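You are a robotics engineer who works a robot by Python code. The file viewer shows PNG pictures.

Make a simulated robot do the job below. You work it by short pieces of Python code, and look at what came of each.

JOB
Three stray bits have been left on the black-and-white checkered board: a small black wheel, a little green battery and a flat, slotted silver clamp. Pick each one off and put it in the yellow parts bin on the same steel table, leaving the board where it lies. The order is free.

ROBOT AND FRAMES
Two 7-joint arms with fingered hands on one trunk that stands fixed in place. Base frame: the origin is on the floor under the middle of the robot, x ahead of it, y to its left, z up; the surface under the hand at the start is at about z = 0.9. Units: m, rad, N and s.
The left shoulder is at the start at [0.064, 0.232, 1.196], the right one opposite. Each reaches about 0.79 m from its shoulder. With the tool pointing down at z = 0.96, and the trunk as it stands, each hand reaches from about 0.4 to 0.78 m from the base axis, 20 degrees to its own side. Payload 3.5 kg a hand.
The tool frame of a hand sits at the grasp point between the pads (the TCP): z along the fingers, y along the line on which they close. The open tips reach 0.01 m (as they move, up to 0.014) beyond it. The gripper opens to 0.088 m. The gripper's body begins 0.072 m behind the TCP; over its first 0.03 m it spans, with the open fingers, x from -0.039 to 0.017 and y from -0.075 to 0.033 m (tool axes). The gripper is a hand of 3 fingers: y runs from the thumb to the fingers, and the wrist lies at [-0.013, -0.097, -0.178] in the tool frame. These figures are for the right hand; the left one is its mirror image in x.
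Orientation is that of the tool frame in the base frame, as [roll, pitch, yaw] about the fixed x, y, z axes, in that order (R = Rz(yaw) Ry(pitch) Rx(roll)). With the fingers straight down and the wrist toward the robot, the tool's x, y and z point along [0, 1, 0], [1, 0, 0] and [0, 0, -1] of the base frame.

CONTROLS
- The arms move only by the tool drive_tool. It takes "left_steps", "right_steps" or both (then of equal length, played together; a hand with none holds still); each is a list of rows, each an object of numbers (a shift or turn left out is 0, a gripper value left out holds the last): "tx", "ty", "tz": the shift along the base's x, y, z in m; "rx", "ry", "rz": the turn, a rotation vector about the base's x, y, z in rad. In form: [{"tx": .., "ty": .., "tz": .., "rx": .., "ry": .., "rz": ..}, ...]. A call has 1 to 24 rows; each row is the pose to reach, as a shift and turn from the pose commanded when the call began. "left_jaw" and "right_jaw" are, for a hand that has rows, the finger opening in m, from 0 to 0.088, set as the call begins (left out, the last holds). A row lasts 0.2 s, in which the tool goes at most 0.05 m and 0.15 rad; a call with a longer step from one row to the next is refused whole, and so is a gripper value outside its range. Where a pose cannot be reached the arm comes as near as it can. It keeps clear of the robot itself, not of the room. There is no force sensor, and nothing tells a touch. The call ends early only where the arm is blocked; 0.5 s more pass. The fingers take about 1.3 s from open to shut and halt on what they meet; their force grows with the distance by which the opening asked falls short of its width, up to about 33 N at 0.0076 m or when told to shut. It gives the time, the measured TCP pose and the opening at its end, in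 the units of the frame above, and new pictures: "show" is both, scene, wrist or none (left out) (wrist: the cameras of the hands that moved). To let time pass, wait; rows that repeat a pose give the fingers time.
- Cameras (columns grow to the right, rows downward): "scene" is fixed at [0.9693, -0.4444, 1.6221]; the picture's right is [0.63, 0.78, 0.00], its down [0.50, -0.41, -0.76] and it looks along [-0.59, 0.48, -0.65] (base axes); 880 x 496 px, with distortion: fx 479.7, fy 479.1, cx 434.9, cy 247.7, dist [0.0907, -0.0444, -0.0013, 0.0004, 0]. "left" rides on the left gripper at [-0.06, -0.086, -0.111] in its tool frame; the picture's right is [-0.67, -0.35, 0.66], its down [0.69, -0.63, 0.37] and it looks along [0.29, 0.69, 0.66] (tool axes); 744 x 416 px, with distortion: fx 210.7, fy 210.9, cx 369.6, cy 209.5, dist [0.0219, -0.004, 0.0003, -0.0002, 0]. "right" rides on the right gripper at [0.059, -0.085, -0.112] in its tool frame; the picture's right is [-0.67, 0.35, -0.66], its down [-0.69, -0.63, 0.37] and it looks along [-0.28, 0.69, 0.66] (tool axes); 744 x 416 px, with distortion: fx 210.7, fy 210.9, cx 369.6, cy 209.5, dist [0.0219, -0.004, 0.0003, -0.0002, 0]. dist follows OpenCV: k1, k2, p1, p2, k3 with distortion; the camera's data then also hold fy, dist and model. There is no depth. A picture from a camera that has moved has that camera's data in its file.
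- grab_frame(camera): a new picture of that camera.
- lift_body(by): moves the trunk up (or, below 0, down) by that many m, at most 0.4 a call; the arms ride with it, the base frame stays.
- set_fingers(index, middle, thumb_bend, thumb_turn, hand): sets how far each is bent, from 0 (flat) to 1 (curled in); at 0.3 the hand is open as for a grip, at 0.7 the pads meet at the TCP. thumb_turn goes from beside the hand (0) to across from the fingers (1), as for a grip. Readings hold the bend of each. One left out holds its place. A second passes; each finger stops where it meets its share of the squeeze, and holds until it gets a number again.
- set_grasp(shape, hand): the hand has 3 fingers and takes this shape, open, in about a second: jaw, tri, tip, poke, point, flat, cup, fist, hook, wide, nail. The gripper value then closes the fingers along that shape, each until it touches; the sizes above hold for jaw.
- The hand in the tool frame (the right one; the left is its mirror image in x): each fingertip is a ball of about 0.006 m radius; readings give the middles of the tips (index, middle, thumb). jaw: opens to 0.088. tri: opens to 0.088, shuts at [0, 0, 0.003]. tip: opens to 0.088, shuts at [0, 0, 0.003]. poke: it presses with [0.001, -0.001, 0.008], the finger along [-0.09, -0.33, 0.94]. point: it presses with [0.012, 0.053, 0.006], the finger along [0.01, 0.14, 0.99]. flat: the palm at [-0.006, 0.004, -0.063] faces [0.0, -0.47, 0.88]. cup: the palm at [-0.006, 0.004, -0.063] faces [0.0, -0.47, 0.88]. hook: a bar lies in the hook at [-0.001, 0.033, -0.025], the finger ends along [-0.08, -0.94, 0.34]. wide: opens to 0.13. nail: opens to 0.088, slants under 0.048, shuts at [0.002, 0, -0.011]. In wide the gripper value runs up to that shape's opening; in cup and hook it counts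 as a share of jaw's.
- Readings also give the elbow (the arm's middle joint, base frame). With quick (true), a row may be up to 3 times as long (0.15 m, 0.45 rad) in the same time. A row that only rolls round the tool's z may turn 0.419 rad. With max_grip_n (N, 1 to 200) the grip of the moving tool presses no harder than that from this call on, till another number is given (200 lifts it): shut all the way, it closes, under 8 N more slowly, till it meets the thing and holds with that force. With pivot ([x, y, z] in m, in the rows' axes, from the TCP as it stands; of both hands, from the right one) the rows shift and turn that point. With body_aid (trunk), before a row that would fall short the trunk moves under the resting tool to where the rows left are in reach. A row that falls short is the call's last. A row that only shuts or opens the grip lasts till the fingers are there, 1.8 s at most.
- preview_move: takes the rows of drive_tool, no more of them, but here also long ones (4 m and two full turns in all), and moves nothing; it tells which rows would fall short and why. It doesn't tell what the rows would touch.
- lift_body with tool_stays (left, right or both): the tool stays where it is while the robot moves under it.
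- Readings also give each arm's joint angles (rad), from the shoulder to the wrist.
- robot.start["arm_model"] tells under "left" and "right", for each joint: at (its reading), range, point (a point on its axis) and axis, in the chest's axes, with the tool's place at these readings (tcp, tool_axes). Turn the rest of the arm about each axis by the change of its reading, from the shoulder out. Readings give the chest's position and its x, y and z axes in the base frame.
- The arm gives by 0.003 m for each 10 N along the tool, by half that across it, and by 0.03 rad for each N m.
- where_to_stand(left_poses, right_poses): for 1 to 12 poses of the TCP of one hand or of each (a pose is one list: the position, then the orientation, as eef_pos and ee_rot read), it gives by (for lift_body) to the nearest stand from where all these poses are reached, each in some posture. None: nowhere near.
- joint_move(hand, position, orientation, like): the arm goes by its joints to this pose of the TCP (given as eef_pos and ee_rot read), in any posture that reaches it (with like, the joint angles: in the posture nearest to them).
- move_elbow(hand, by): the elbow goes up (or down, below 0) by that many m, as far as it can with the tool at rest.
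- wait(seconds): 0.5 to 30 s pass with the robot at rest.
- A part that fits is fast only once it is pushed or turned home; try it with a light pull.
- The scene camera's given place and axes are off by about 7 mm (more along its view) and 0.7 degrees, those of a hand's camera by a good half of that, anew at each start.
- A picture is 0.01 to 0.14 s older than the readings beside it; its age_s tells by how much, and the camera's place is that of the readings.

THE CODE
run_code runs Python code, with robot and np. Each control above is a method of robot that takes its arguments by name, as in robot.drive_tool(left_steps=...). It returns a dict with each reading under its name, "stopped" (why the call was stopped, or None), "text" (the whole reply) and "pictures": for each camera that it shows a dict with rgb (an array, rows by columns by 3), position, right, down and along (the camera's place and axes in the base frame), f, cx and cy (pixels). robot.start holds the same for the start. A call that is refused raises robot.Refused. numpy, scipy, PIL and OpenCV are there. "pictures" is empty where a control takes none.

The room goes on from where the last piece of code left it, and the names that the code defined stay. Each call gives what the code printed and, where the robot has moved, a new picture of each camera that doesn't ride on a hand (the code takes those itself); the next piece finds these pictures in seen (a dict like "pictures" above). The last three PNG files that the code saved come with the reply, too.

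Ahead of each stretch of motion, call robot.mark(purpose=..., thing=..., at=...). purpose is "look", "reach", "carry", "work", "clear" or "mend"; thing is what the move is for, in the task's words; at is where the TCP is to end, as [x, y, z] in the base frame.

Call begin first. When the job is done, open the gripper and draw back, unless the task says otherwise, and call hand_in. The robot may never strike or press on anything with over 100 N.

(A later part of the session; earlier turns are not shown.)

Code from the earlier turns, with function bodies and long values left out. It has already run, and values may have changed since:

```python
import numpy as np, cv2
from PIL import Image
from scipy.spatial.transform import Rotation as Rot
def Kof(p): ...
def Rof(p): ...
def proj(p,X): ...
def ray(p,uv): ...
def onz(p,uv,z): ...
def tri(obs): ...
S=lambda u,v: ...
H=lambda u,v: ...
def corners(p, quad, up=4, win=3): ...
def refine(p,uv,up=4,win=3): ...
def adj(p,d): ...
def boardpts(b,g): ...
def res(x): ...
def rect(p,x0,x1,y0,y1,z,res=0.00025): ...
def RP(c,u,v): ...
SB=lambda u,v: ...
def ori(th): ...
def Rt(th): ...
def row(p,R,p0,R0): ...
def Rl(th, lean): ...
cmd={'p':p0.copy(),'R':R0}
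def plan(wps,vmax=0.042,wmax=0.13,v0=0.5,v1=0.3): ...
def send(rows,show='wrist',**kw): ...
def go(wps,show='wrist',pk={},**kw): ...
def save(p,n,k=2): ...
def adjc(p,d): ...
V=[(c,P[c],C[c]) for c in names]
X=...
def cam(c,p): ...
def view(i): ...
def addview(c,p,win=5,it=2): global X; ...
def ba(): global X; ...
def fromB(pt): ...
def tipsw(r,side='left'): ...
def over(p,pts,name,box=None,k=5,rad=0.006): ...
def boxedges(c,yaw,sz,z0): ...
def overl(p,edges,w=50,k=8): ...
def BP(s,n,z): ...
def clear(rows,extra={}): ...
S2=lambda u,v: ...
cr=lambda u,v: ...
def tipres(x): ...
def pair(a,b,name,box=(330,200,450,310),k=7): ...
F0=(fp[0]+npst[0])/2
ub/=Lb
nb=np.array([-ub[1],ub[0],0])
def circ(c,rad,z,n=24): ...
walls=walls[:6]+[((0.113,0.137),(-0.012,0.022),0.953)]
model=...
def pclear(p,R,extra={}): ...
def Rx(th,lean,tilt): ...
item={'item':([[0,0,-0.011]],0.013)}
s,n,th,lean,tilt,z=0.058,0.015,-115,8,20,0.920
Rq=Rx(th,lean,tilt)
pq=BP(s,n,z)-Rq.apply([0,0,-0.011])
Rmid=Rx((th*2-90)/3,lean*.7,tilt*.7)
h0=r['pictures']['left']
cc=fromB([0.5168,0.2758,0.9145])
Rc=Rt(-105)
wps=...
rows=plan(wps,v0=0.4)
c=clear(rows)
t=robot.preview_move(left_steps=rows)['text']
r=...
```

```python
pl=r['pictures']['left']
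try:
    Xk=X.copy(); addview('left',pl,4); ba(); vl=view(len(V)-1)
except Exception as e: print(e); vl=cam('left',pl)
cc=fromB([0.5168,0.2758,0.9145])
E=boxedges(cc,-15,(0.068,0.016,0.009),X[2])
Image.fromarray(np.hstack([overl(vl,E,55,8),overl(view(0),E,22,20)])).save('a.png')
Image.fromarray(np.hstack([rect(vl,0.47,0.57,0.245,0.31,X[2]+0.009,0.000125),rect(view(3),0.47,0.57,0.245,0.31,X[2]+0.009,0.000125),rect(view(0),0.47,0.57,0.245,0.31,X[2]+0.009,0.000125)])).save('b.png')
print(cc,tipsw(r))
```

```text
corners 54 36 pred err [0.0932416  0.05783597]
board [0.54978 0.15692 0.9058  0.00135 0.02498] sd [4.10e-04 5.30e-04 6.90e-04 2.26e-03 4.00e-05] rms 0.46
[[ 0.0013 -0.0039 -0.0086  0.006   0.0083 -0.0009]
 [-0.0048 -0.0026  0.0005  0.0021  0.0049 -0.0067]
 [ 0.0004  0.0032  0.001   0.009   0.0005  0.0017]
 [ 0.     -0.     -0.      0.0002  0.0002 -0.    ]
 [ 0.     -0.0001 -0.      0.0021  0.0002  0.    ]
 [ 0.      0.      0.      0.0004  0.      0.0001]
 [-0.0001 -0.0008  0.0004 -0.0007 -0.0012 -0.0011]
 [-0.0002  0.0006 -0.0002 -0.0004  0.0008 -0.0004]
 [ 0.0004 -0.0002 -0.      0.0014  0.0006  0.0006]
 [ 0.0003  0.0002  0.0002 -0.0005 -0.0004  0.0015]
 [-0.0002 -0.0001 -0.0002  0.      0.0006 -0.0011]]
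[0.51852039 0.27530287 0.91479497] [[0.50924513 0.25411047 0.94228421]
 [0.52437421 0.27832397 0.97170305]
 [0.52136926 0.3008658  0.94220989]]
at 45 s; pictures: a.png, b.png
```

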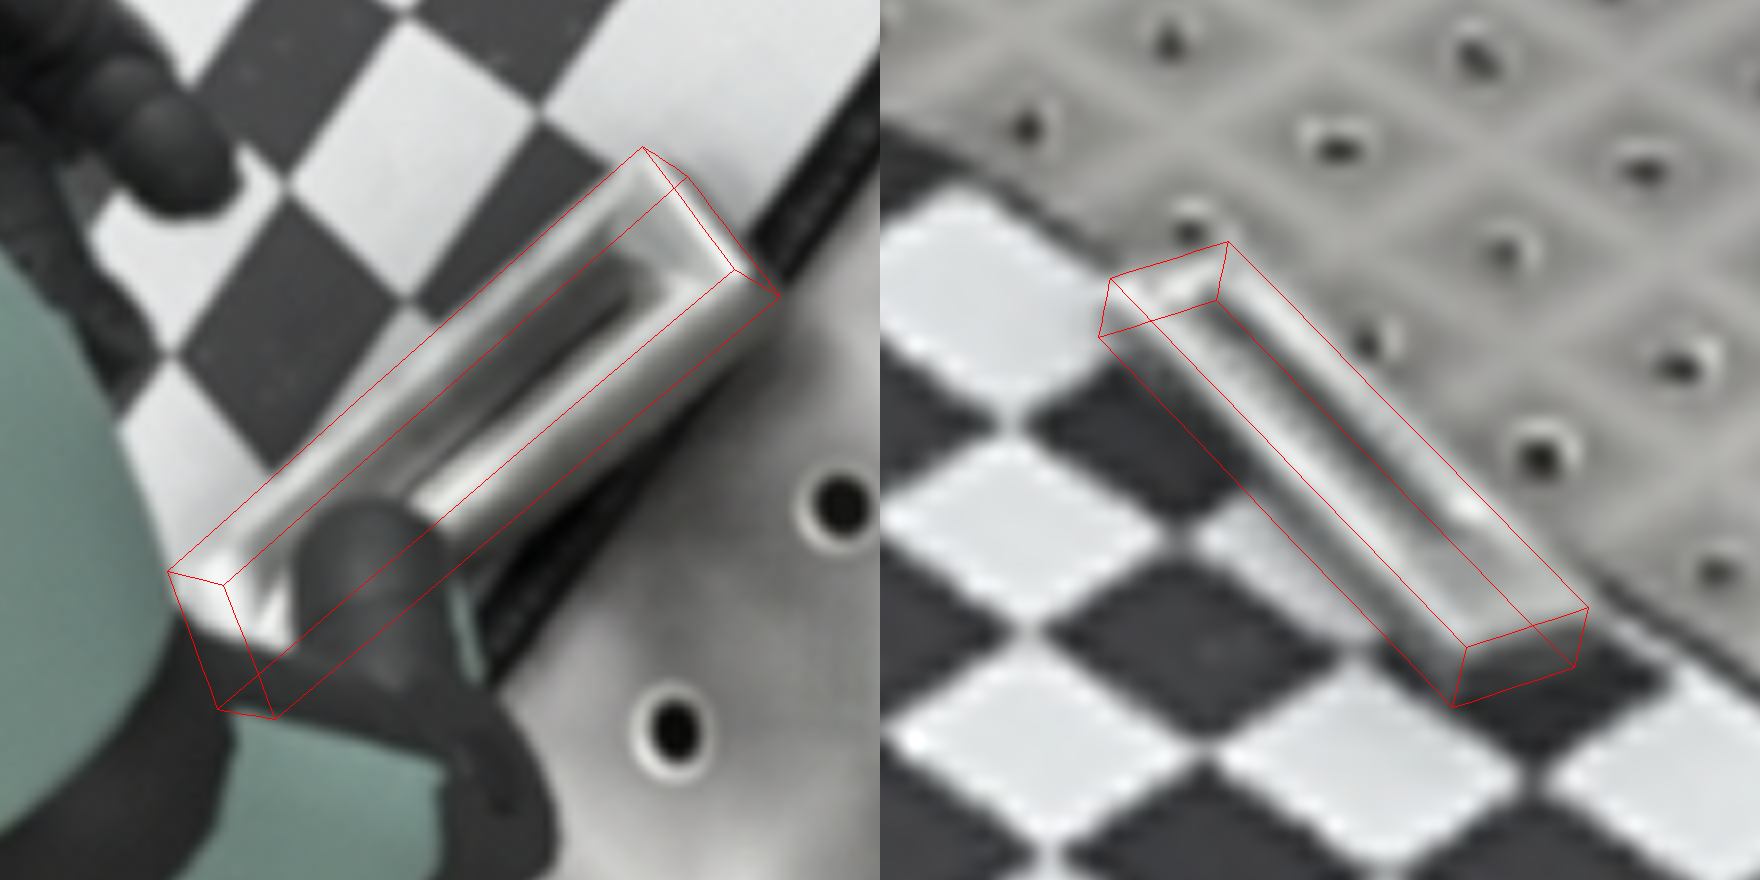

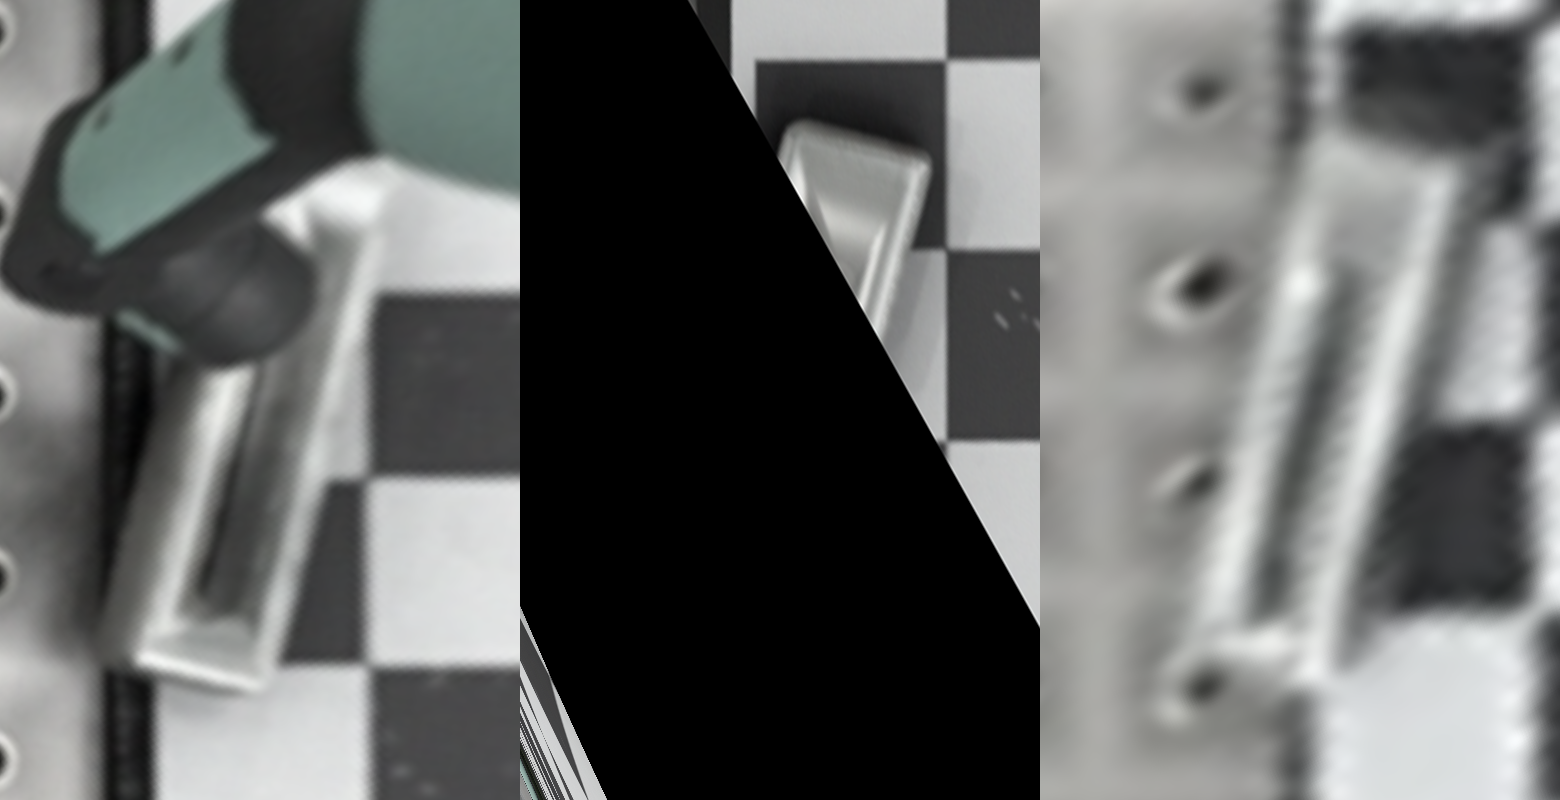

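```python
e=cmd['p']+[0.0047,-0.003,-0.0301]
r=go([(e+[0,0,0.014],Rc),(e,Rc)],pk=dict(vmax=0.009,v0=0.8,v1=0.25),left_jaw=0.027,max_grip_n=5)
tw=tipsw(r); print(tw,tw[[0,2]].mean(0))
pl=r['pictures']['left']
over(cam('left',pl),tw[[0,2]],'a.png',60,8)
over(cam('scene',robot.grab_frame(camera='scene')['pictures']['scene']),tw[[0,2]],'b.png',30,16)
```

```text
stopped None t 46.3 pos [0.5216, 0.2734, 0.9013] err [-0.0016  0.0011  0.0014] rot err [-0.004 -0.001 -0.   ] open 0.0274 tips [[-0.0022, 0.0202, -0.011], [0.0078, -0.0034, -0.0402], [-0.0013, -0.0199, -0.0109]] elbow [0.2804, 0.4351, 1.1098]
[[0.5142319  0.25450321 0.91236808]
 [0.52997421 0.27482397 0.94150305]
 [0.52548791 0.29300092 0.91212581]] [0.51985991 0.27375206 0.91224695]
at 46 s; pictures: scene, a.png, b.png
```

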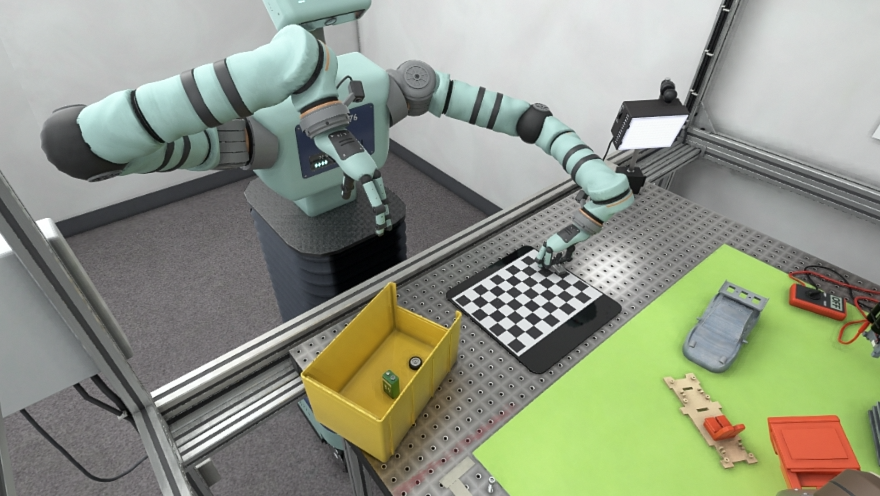

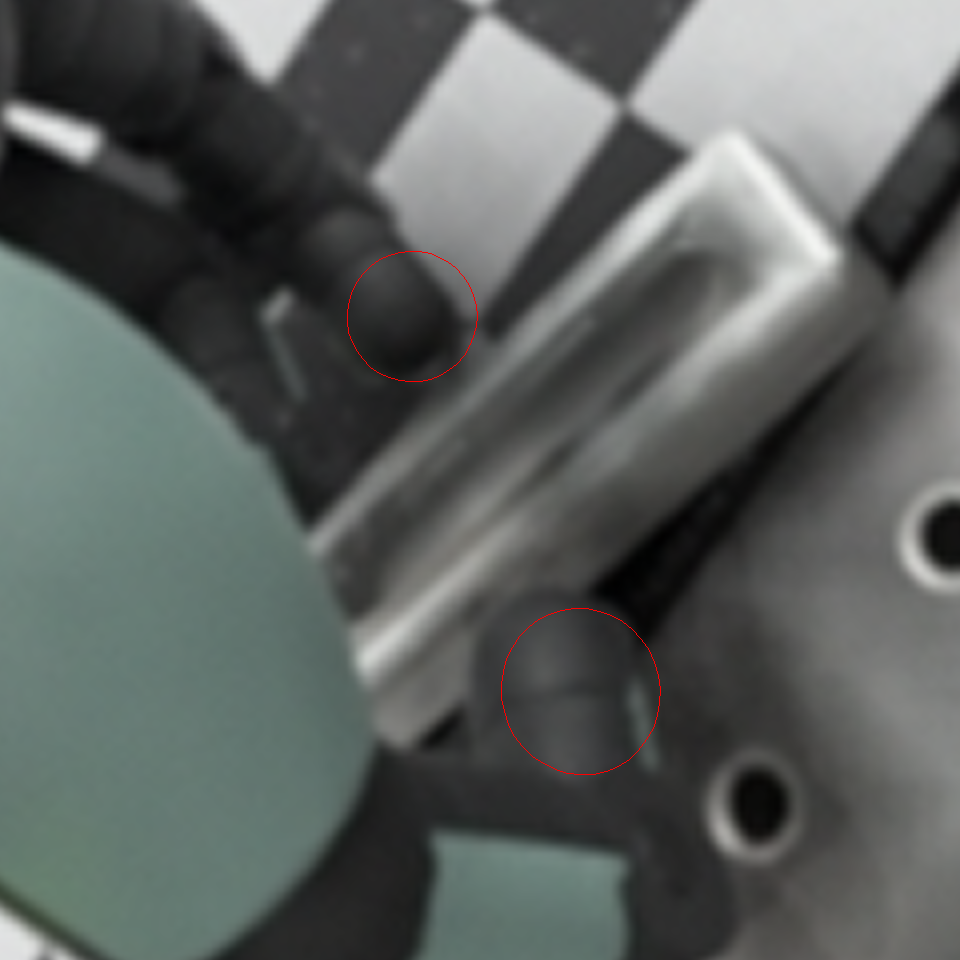

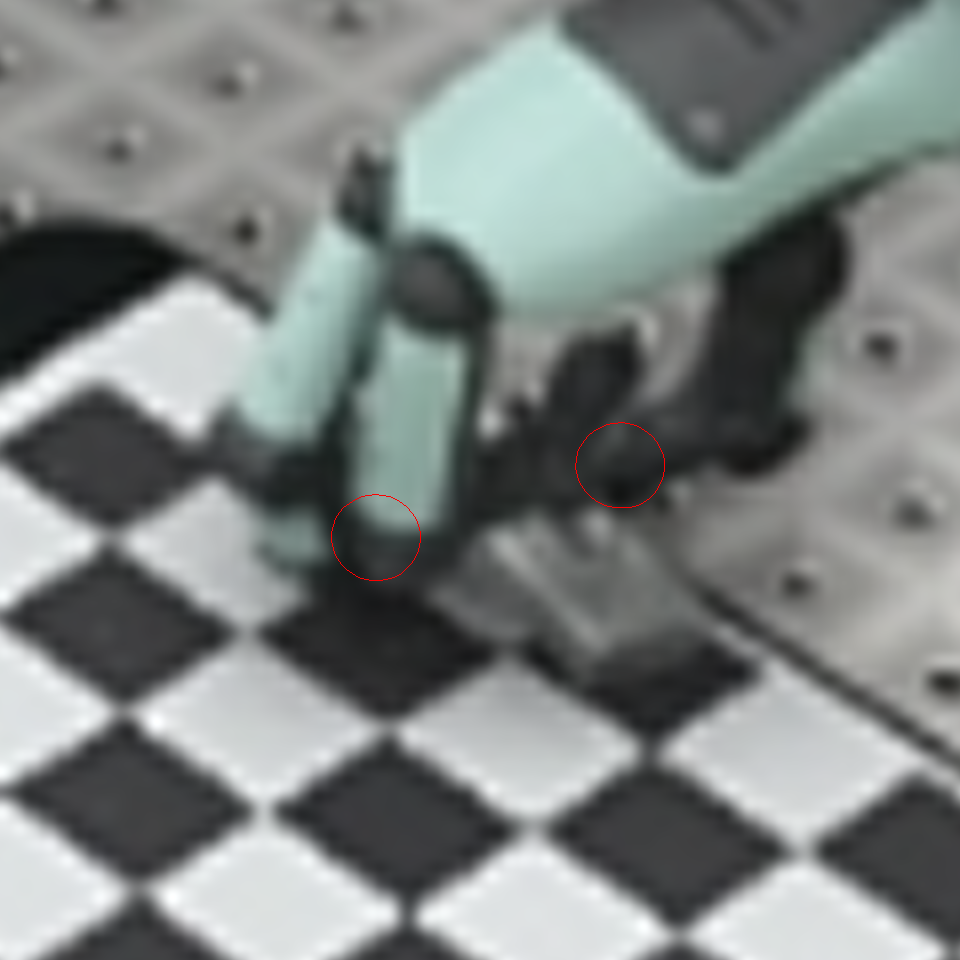

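```python
r=send([dict(tz=0.)],left_jaw=0.008,max_grip_n=5); h0=r['pictures']['left']
if 0.011<r['left_opening']<0.02:
    robot.mark(purpose='carry',thing='flat, slotted silver clamp',at=[float(v) for v in BP(0.07,-0.02,0.905)])
    r=send([dict(tz=z) for z in (0.008,0.016,0.024,0.034)])
pair(h0,r['pictures']['left'],'a.png')
over(cam('scene',robot.grab_frame(camera='scene')['pictures']['scene']),tipsw(r)[[0,2]],'b.png',30,16)
```

```text
stopped None t 47.6 pos [0.5216, 0.2736, 0.9012] err [-0.0016  0.0013  0.0013] rot err [-0.004 -0.001 -0.   ] open 0.0158 tips [[-0.002, 0.0129, -0.0105], [0.0074, -0.0029, -0.0449], [-0.0025, -0.0145, -0.0126]] elbow [0.2804, 0.4351, 1.1098]
stopped None t 48.9 pos [0.5204, 0.2731, 0.9358] err [-0.0028  0.0008  0.0019] rot err [-0.005 -0.003 -0.   ] open 0.0148 tips [[-0.0032, 0.0116, -0.0094], [0.0073, -0.0023, -0.0484], [-0.0016, -0.0152, -0.0108]] elbow [0.2774, 0.4405, 1.1308]
at 49 s; pictures: scene, a.png, b.png
```

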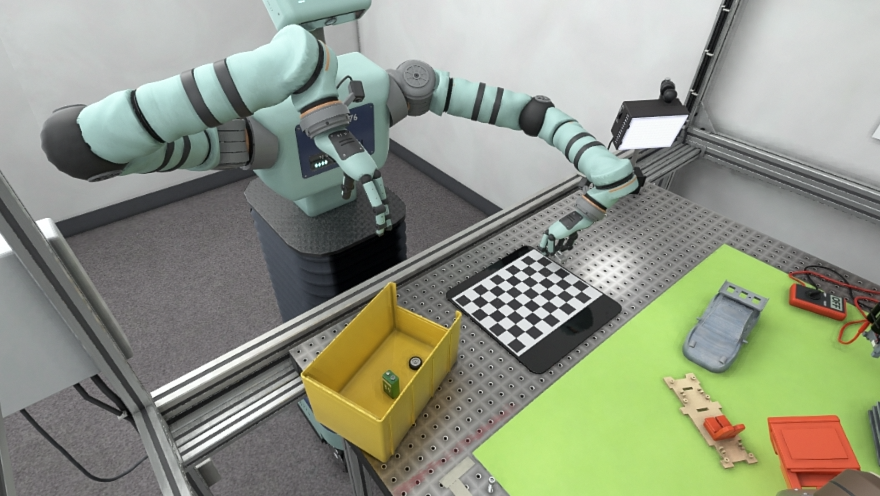

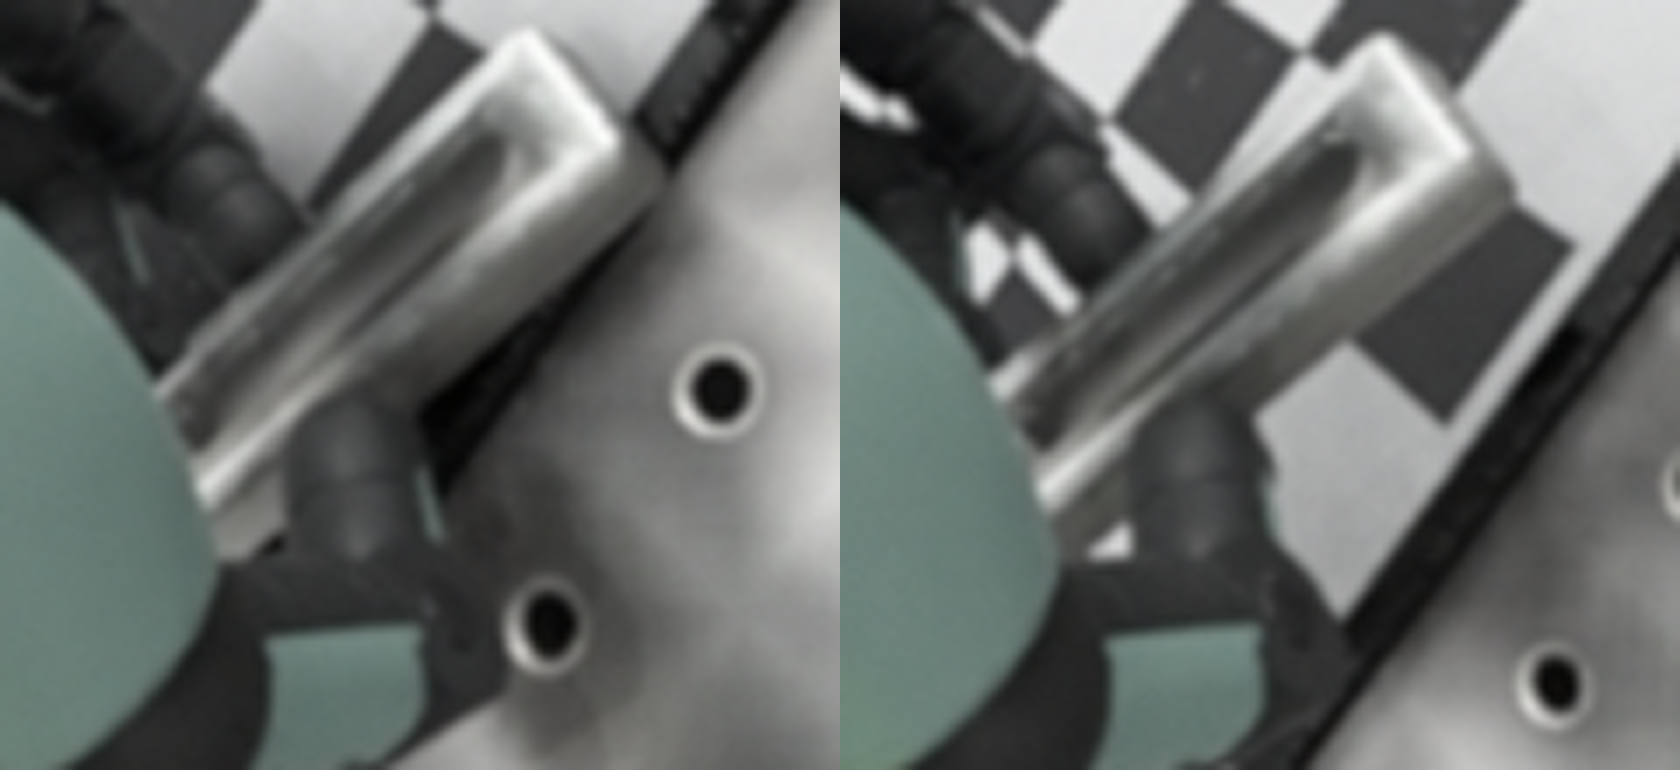

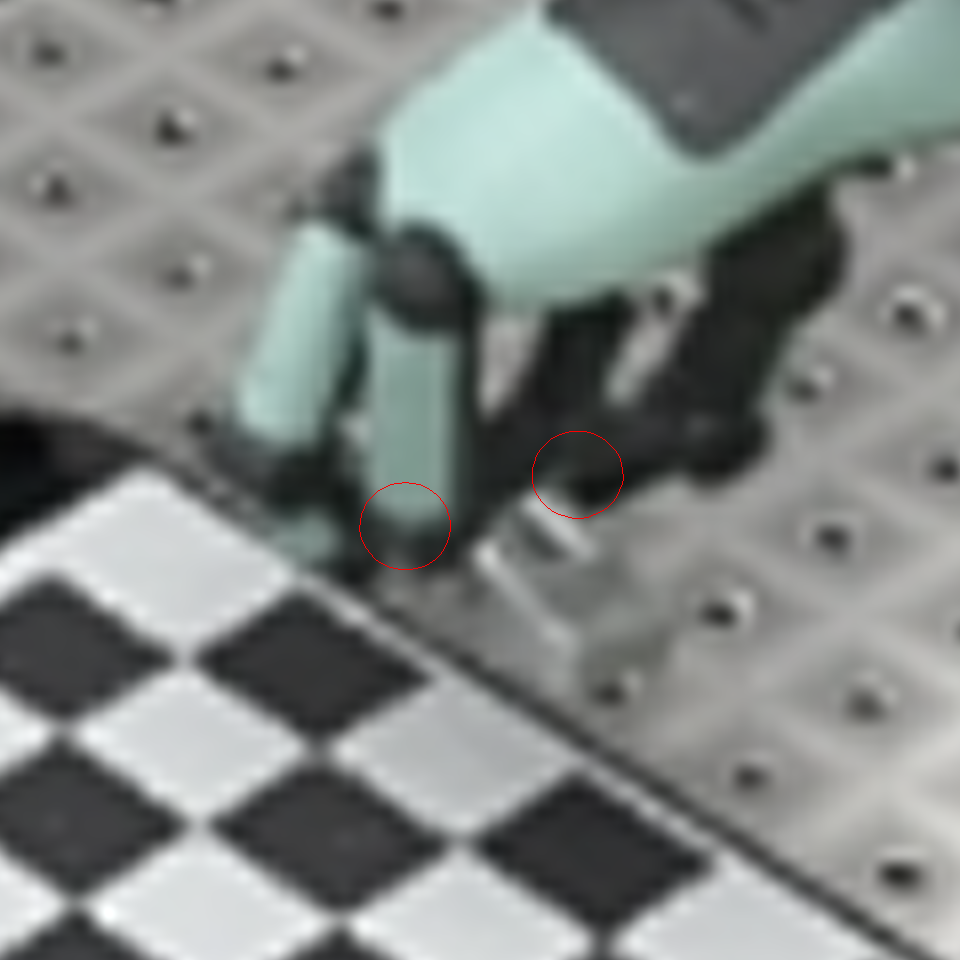

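```python
psn=robot.grab_frame(camera='scene')['pictures']['scene']; cs=cam('scene',psn)
wq=onz(cs,[[415.3,361.5]],0.9135)[0]; ws,wn=(wq-F0)@ub,(wq-F0)@nb; print(ws,wn)
walls=walls[:7]+[((ws-0.011,ws+0.011),(wn-0.011,wn+0.011),0.914)]
clampm={'item':([[x,y,-0.004] for x in np.linspace(-0.038,0.031,8) for y in (-0.01,0.007)],0.0)}
model['fing']=([[0,0.02,-0.011],[0,0.034,-0.018],[-0.005,0.039,-0.04],[0.014,0.028,-0.03],[0.016,0.03,-0.05],[0.01,0.01,-0.03]],0.008)
model['thumb']=([[0,-0.024,-0.012],[0,-0.04,-0.02],[0,-0.046,-0.045]],0.011)
best=[]
for s in np.arange(0.05,0.1,0.005):
  for n in np.arange(-0.04,0.0,0.005):
    for th in range(-140,-75,5):
      for tilt in (0,8,15):
        R=Rx(th,0,tilt); p=BP(s,n,0.918)-R.apply([0,0,-0.011]); c=pclear(p,R,clampm)
        best.append((round(min(c.values())-0.00005*tilt,4),round(s,3),round(n,3),th,tilt,c))
best.sort(key=lambda a:-a[0])
for b in best[:8]: print(b)
```

```text
0.055585112186648626 0.015723222070416702
(0.006, np.float64(0.065), np.float64(-0.025), -105, 0, {'cam': 0.033, 'flange': 0.007, 'wrist': 0.008, 'body': 0.008, 'fing': 0.007, 'thumb': 0.006, 'item': 0.006})
(0.005, np.float64(0.065), np.float64(-0.025), -100, 0, {'cam': 0.027, 'flange': 0.008, 'wrist': 0.011, 'body': 0.005, 'fing': 0.009, 'thumb': 0.006, 'item': 0.005})
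(0.005, np.float64(0.07), np.float64(-0.025), -105, 0, {'cam': 0.03, 'flange': 0.009, 'wrist': 0.008, 'body': 0.008, 'fing': 0.007, 'thumb': 0.005, 'item': 0.006})
(0.005, np.float64(0.07), np.float64(-0.025), -100, 0, {'cam': 0.023, 'flange': 0.011, 'wrist': 0.01, 'body': 0.009, 'fing': 0.009, 'thumb': 0.007, 'item': 0.005})
(0.005, np.float64(0.075), np.float64(-0.025), -100, 0, {'cam': 0.02, 'flange': 0.013, 'wrist': 0.01, 'body': 0.01, 'fing': 0.007, 'thumb': 0.006, 'item': 0.005})
(0.005, np.float64(0.08), np.float64(-0.025), -100, 0, {'cam': 0.016, 'flange': 0.014, 'wrist': 0.01, 'body': 0.01, 'fing': 0.007, 'thumb': 0.005, 'item': 0.005})
(0.005, np.float64(0.085), np.float64(-0.025), -100, 0, {'cam': 0.014, 'flange': 0.014, 'wrist': 0.01, 'body': 0.01, 'fing': 0.007, 'thumb': 0.005, 'item': 0.005})
(0.0046, np.float64(0.065), np.float64(-0.025), -100, 8, {'cam': 0.013, 'flange': 0.023, 'wrist': 0.026, 'body': 0.006, 'fing': 0.007, 'thumb': 0.009, 'item': 0.005})
at 49 s; pictures: none, as the robot has not moved
```

```python
s,n,th,tilt,z=0.069,-0.018,-104,8,0.917
Rq=Rx(th,0,tilt); pq=BP(s,n,z)-Rq.apply([0,0,-0.011])
wps=[([0.515,0.22,0.968],Rx(-105,0,1)),([0.50,0.02,0.995],Rx(-104,0,5)),(BP(0.015,-0.012,0.997),Rq),(pq+[0,0,0.052]-ub*0.003,Rq),(pq,Rq)]
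rows=plan(wps,vmax=0.034,wmax=0.12,v0=0.4,v1=0.22); c=clear(rows,clampm); t=robot.preview_move(left_steps=rows)['text']; print(len(rows),c,t)
if t.startswith('every') and min(c.values())>=0.005:
    robot.mark(purpose='carry',thing='flat, slotted silver clamp',at=[float(v) for v in pq])
    h0=r['pictures']['left']
    r=send(rows)
    pair(h0,r['pictures']['left'],'a.png'); save(r['pictures']['left'],'b.png')
```

```text
18 {'cam': 0.021, 'flange': 0.016, 'wrist': 0.022, 'body': 0.011, 'fing': 0.006, 'thumb': 0.001, 'item': 0.005, 'wrist-to-right tips': np.float64(0.116)} every row is in reach
left fingertips at the last pose, as now bent (base frame): [[0.505, -0.164, 0.916], [0.517, -0.158, 0.956], [0.513, -0.138, 0.921]]
at 49 s; pictures: scene
```

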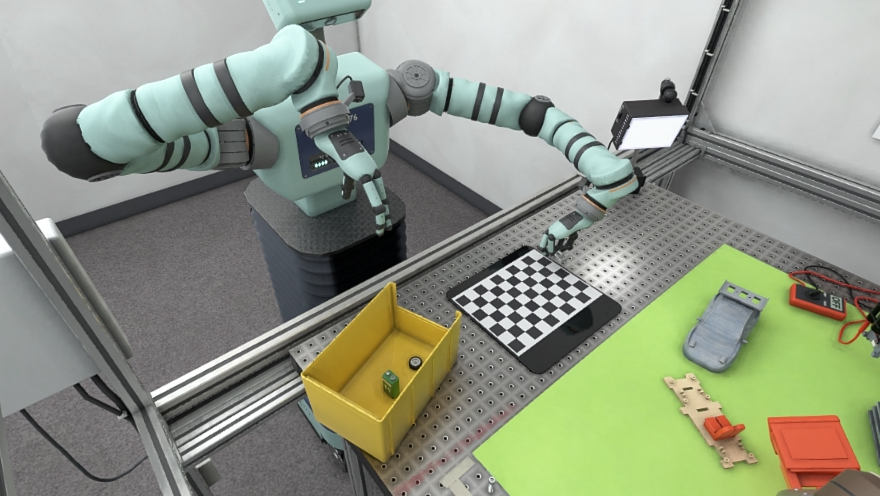

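```python
s,n,th,tilt,z=0.068,-0.021,-103,7,0.9175
Rq=Rx(th,0,tilt); pq=BP(s,n,z)-Rq.apply([0,0,-0.011])
wps=[([0.515,0.22,0.968],Rx(-105,0,1)),([0.50,0.02,0.995],Rx(-104,0,5)),(BP(0.015,-0.012,0.997),Rq),(pq+[0,0,0.052]-ub*0.003,Rq),(pq,Rq)]
rows=plan(wps,vmax=0.034,wmax=0.12,v0=0.4,v1=0.22); c=clear(rows,clampm); t=robot.preview_move(left_steps=rows)['text']; print(len(rows),c,t)
if t.startswith('every') and min(c.values())>=0.003:
    robot.mark(purpose='carry',thing='flat, slotted silver clamp',at=[float(v) for v in pq])
    h0=r['pictures']['left']
    r=send(rows)
    pair(h0,r['pictures']['left'],'a.png'); save(r['pictures']['left'],'b.png')
```

```text
18 {'cam': 0.019, 'flange': 0.018, 'wrist': 0.021, 'body': 0.009, 'fing': 0.008, 'thumb': 0.004, 'item': 0.004, 'wrist-to-right tips': np.float64(0.119)} every row is in reach
left fingertips at the last pose, as now bent (base frame): [[0.502, -0.164, 0.917], [0.514, -0.157, 0.956], [0.509, -0.138, 0.921]]
stopped None t 52.9 pos [0.5088, -0.1524, 0.9078] err [-0.0009  0.0005  0.0012] rot err [-0.001  0.002  0.003] open 0.0148 tips [[-0.0032, 0.0116, -0.0094], [0.0073, -0.0023, -0.0484], [-0.0016, -0.0152, -0.0108]] elbow [0.3436, 0.1338, 1.1305]
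at 53 s; pictures: scene, a.png, b.png
```

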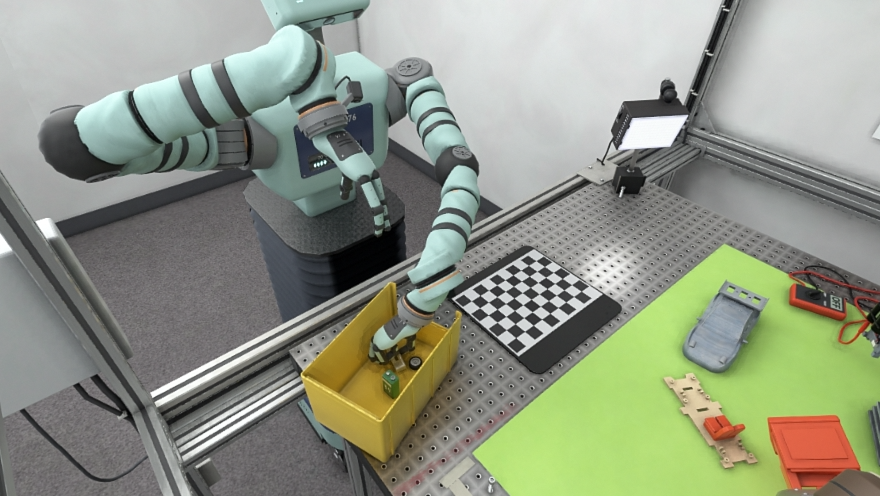

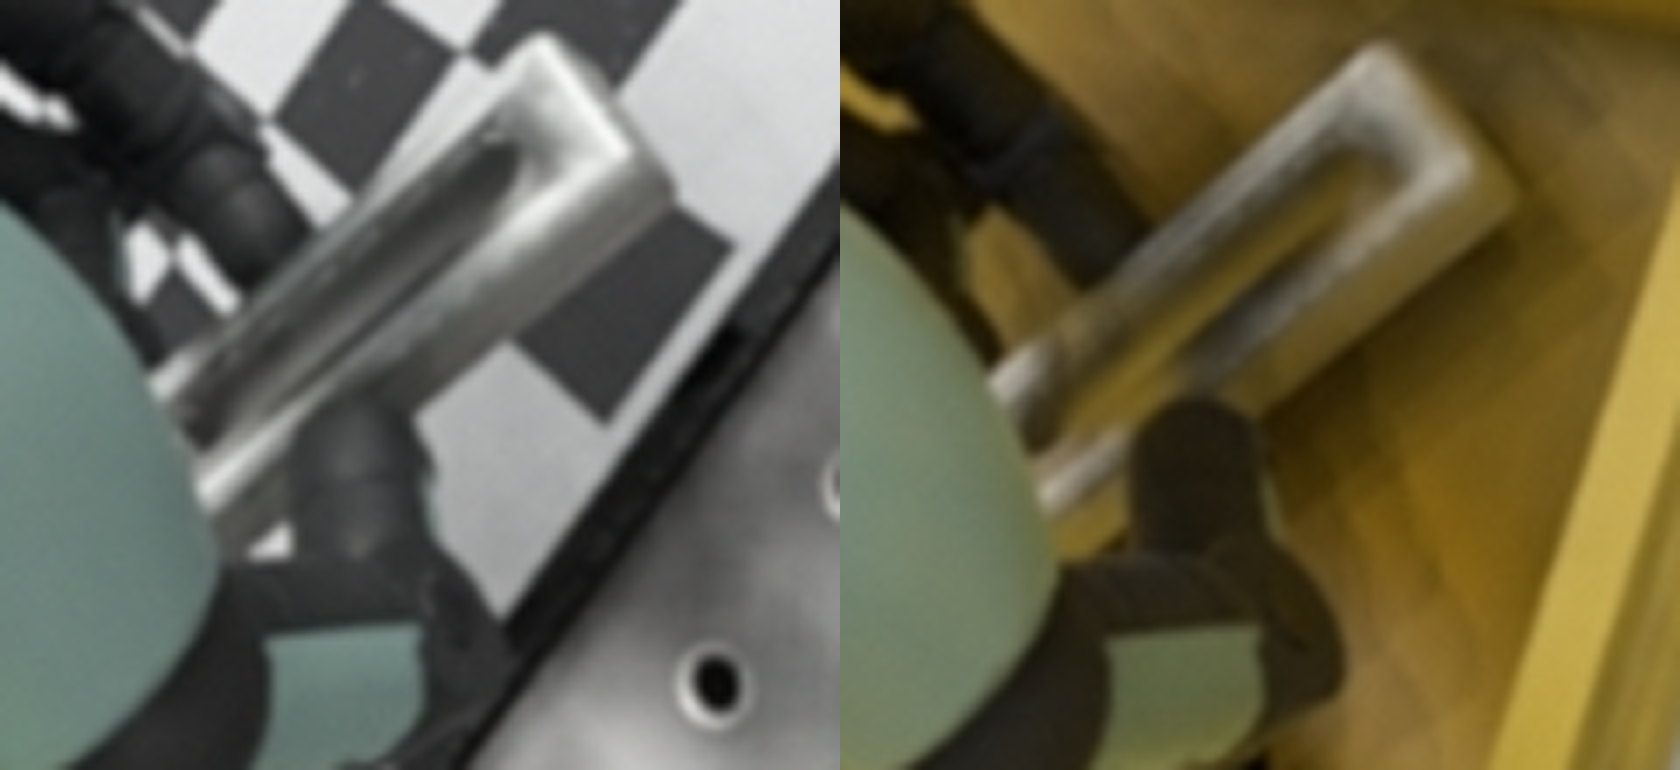

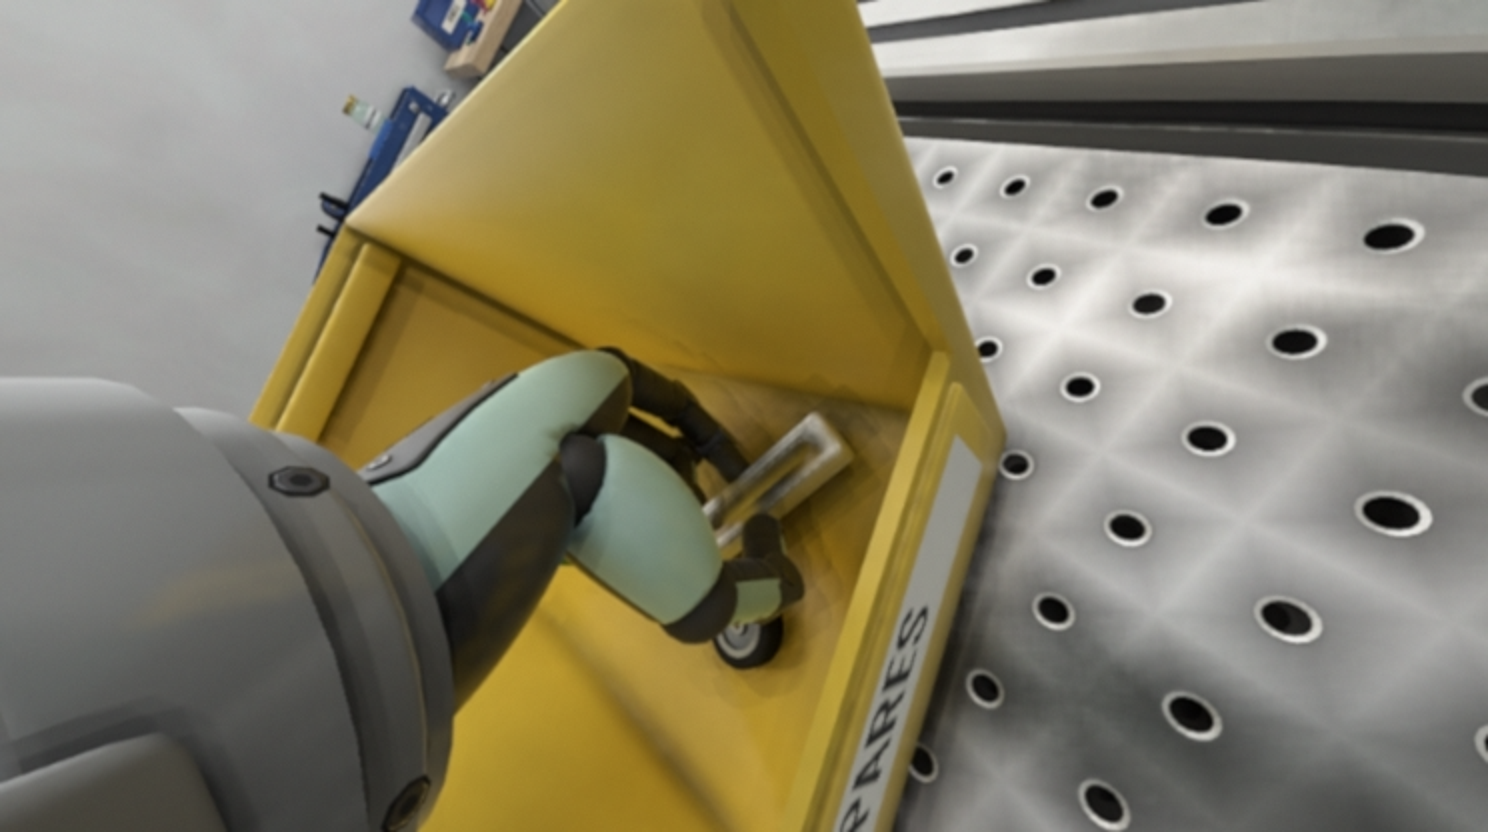

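```python
r=send([dict(tz=-0.003)])
robot.mark(purpose='clear',thing='flat, slotted silver clamp',at=[0.45,0.17,1.14])
r=send([dict(tz=0.)],left_jaw=0.027)
save(r['pictures']['left'],'a.png')
Rend=Rt(-70)
wps=[(pq+[0,0,0.055]-ub*0.003,Rq),(BP(0.005,-0.008,1.01),Rx(-102,0,5)),([0.475,0.06,1.09],Rx(-88,0,1)),([0.45,0.17,1.14],Rend)]
rows=plan(wps,v0=0.35); c=clear(rows); t=robot.preview_move(left_steps=rows)['text']; print(len(rows),c,t)
if t.startswith('every') and r['left_opening']>0.022:
    k=next(i for i,l in enumerate(rows) if cmd['p'][2]+l['tz']>1.015)+1
    base=dict(rows[k-1]); Rk=Rot.from_rotvec([base['rx'],base['ry'],base['rz']])
    rest=[]
    for l in rows[k:]:
        rv=(Rot.from_rotvec([l['rx'],l['ry'],l['rz']])*Rk.inv()).as_rotvec()
        rest.append(dict(tx=l['tx']-base['tx'],ty=l['ty']-base['ty'],tz=l['tz']-base['tz'],rx=float(rv[0]),ry=float(rv[1]),rz=float(rv[2])))
    r=send(rows[:k])
    if r['stopped'] is None: r=send(rest,left_jaw=0.088)
    ps2=robot.grab_frame(camera='scene')['pictures']['scene']
    Image.fromarray(ps2['rgb'][230:480,290:640]).resize((1400,1000),Image.BICUBIC).save('b.png')
    pr=robot.grab_frame(camera='right')['pictures']['right']; Image.fromarray(pr['rgb'][30:340,0:390]).resize((1560,1240),Image.BICUBIC).save('c.png')
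```

```text
stopped None t 54.2 pos [0.5095, -0.1506, 0.9046] err [-0.0002  0.0023  0.001 ] rot err [-0.002  0.     0.003] open 0.0148 tips [[-0.0032, 0.0116, -0.0094], [0.0073, -0.0023, -0.0484], [-0.0016, -0.0152, -0.0108]] elbow [0.3407, 0.1342, 1.1277]
stopped None t 55.6 pos [0.5093, -0.151, 0.9049] err [-0.0004  0.0019  0.0013] rot err [-0.001  0.002  0.003] open 0.0261 tips [[-0.0016, 0.0188, -0.0101], [0.0065, -0.0037, -0.0399], [-0.0016, -0.0197, -0.0108]] elbow [0.3421, 0.1326, 1.1242]
13 {'cam': 0.02, 'flange': 0.018, 'wrist': 0.022, 'body': 0.009, 'fing': 0.008, 'thumb': 0.004, 'wrist-to-right tips': np.float64(0.118)} every row is in reach
left fingertips at the last pose, as now bent (base frame): [[0.454, 0.153, 1.152], [0.454, 0.176, 1.182], [0.441, 0.189, 1.153]]
stopped None t 57.3 pos [0.4934, -0.0693, 1.0234] err [-0.0035  0.0009  0.0004] rot err [-0.003 -0.003  0.003] open 0.0261 tips [[-0.0016, 0.0188, -0.0101], [0.0065, -0.0037, -0.0399], [-0.0016, -0.0197, -0.0108]] elbow [0.3668, 0.2544, 1.1795]
stopped None t 59.9 pos [0.4487, 0.1707, 1.1433] err [-0.0013  0.0007  0.0033] rot err [-0.    -0.003 -0.002] open 0.083 tips [[0.0003, 0.0487, 0.002], [0.0065, -0.0037, -0.0399], [0.0002, -0.051, 0.0014]] elbow [0.2384, 0.4774, 1.2524]
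at 60 s; pictures: scene, a.png, b.png, c.png
```

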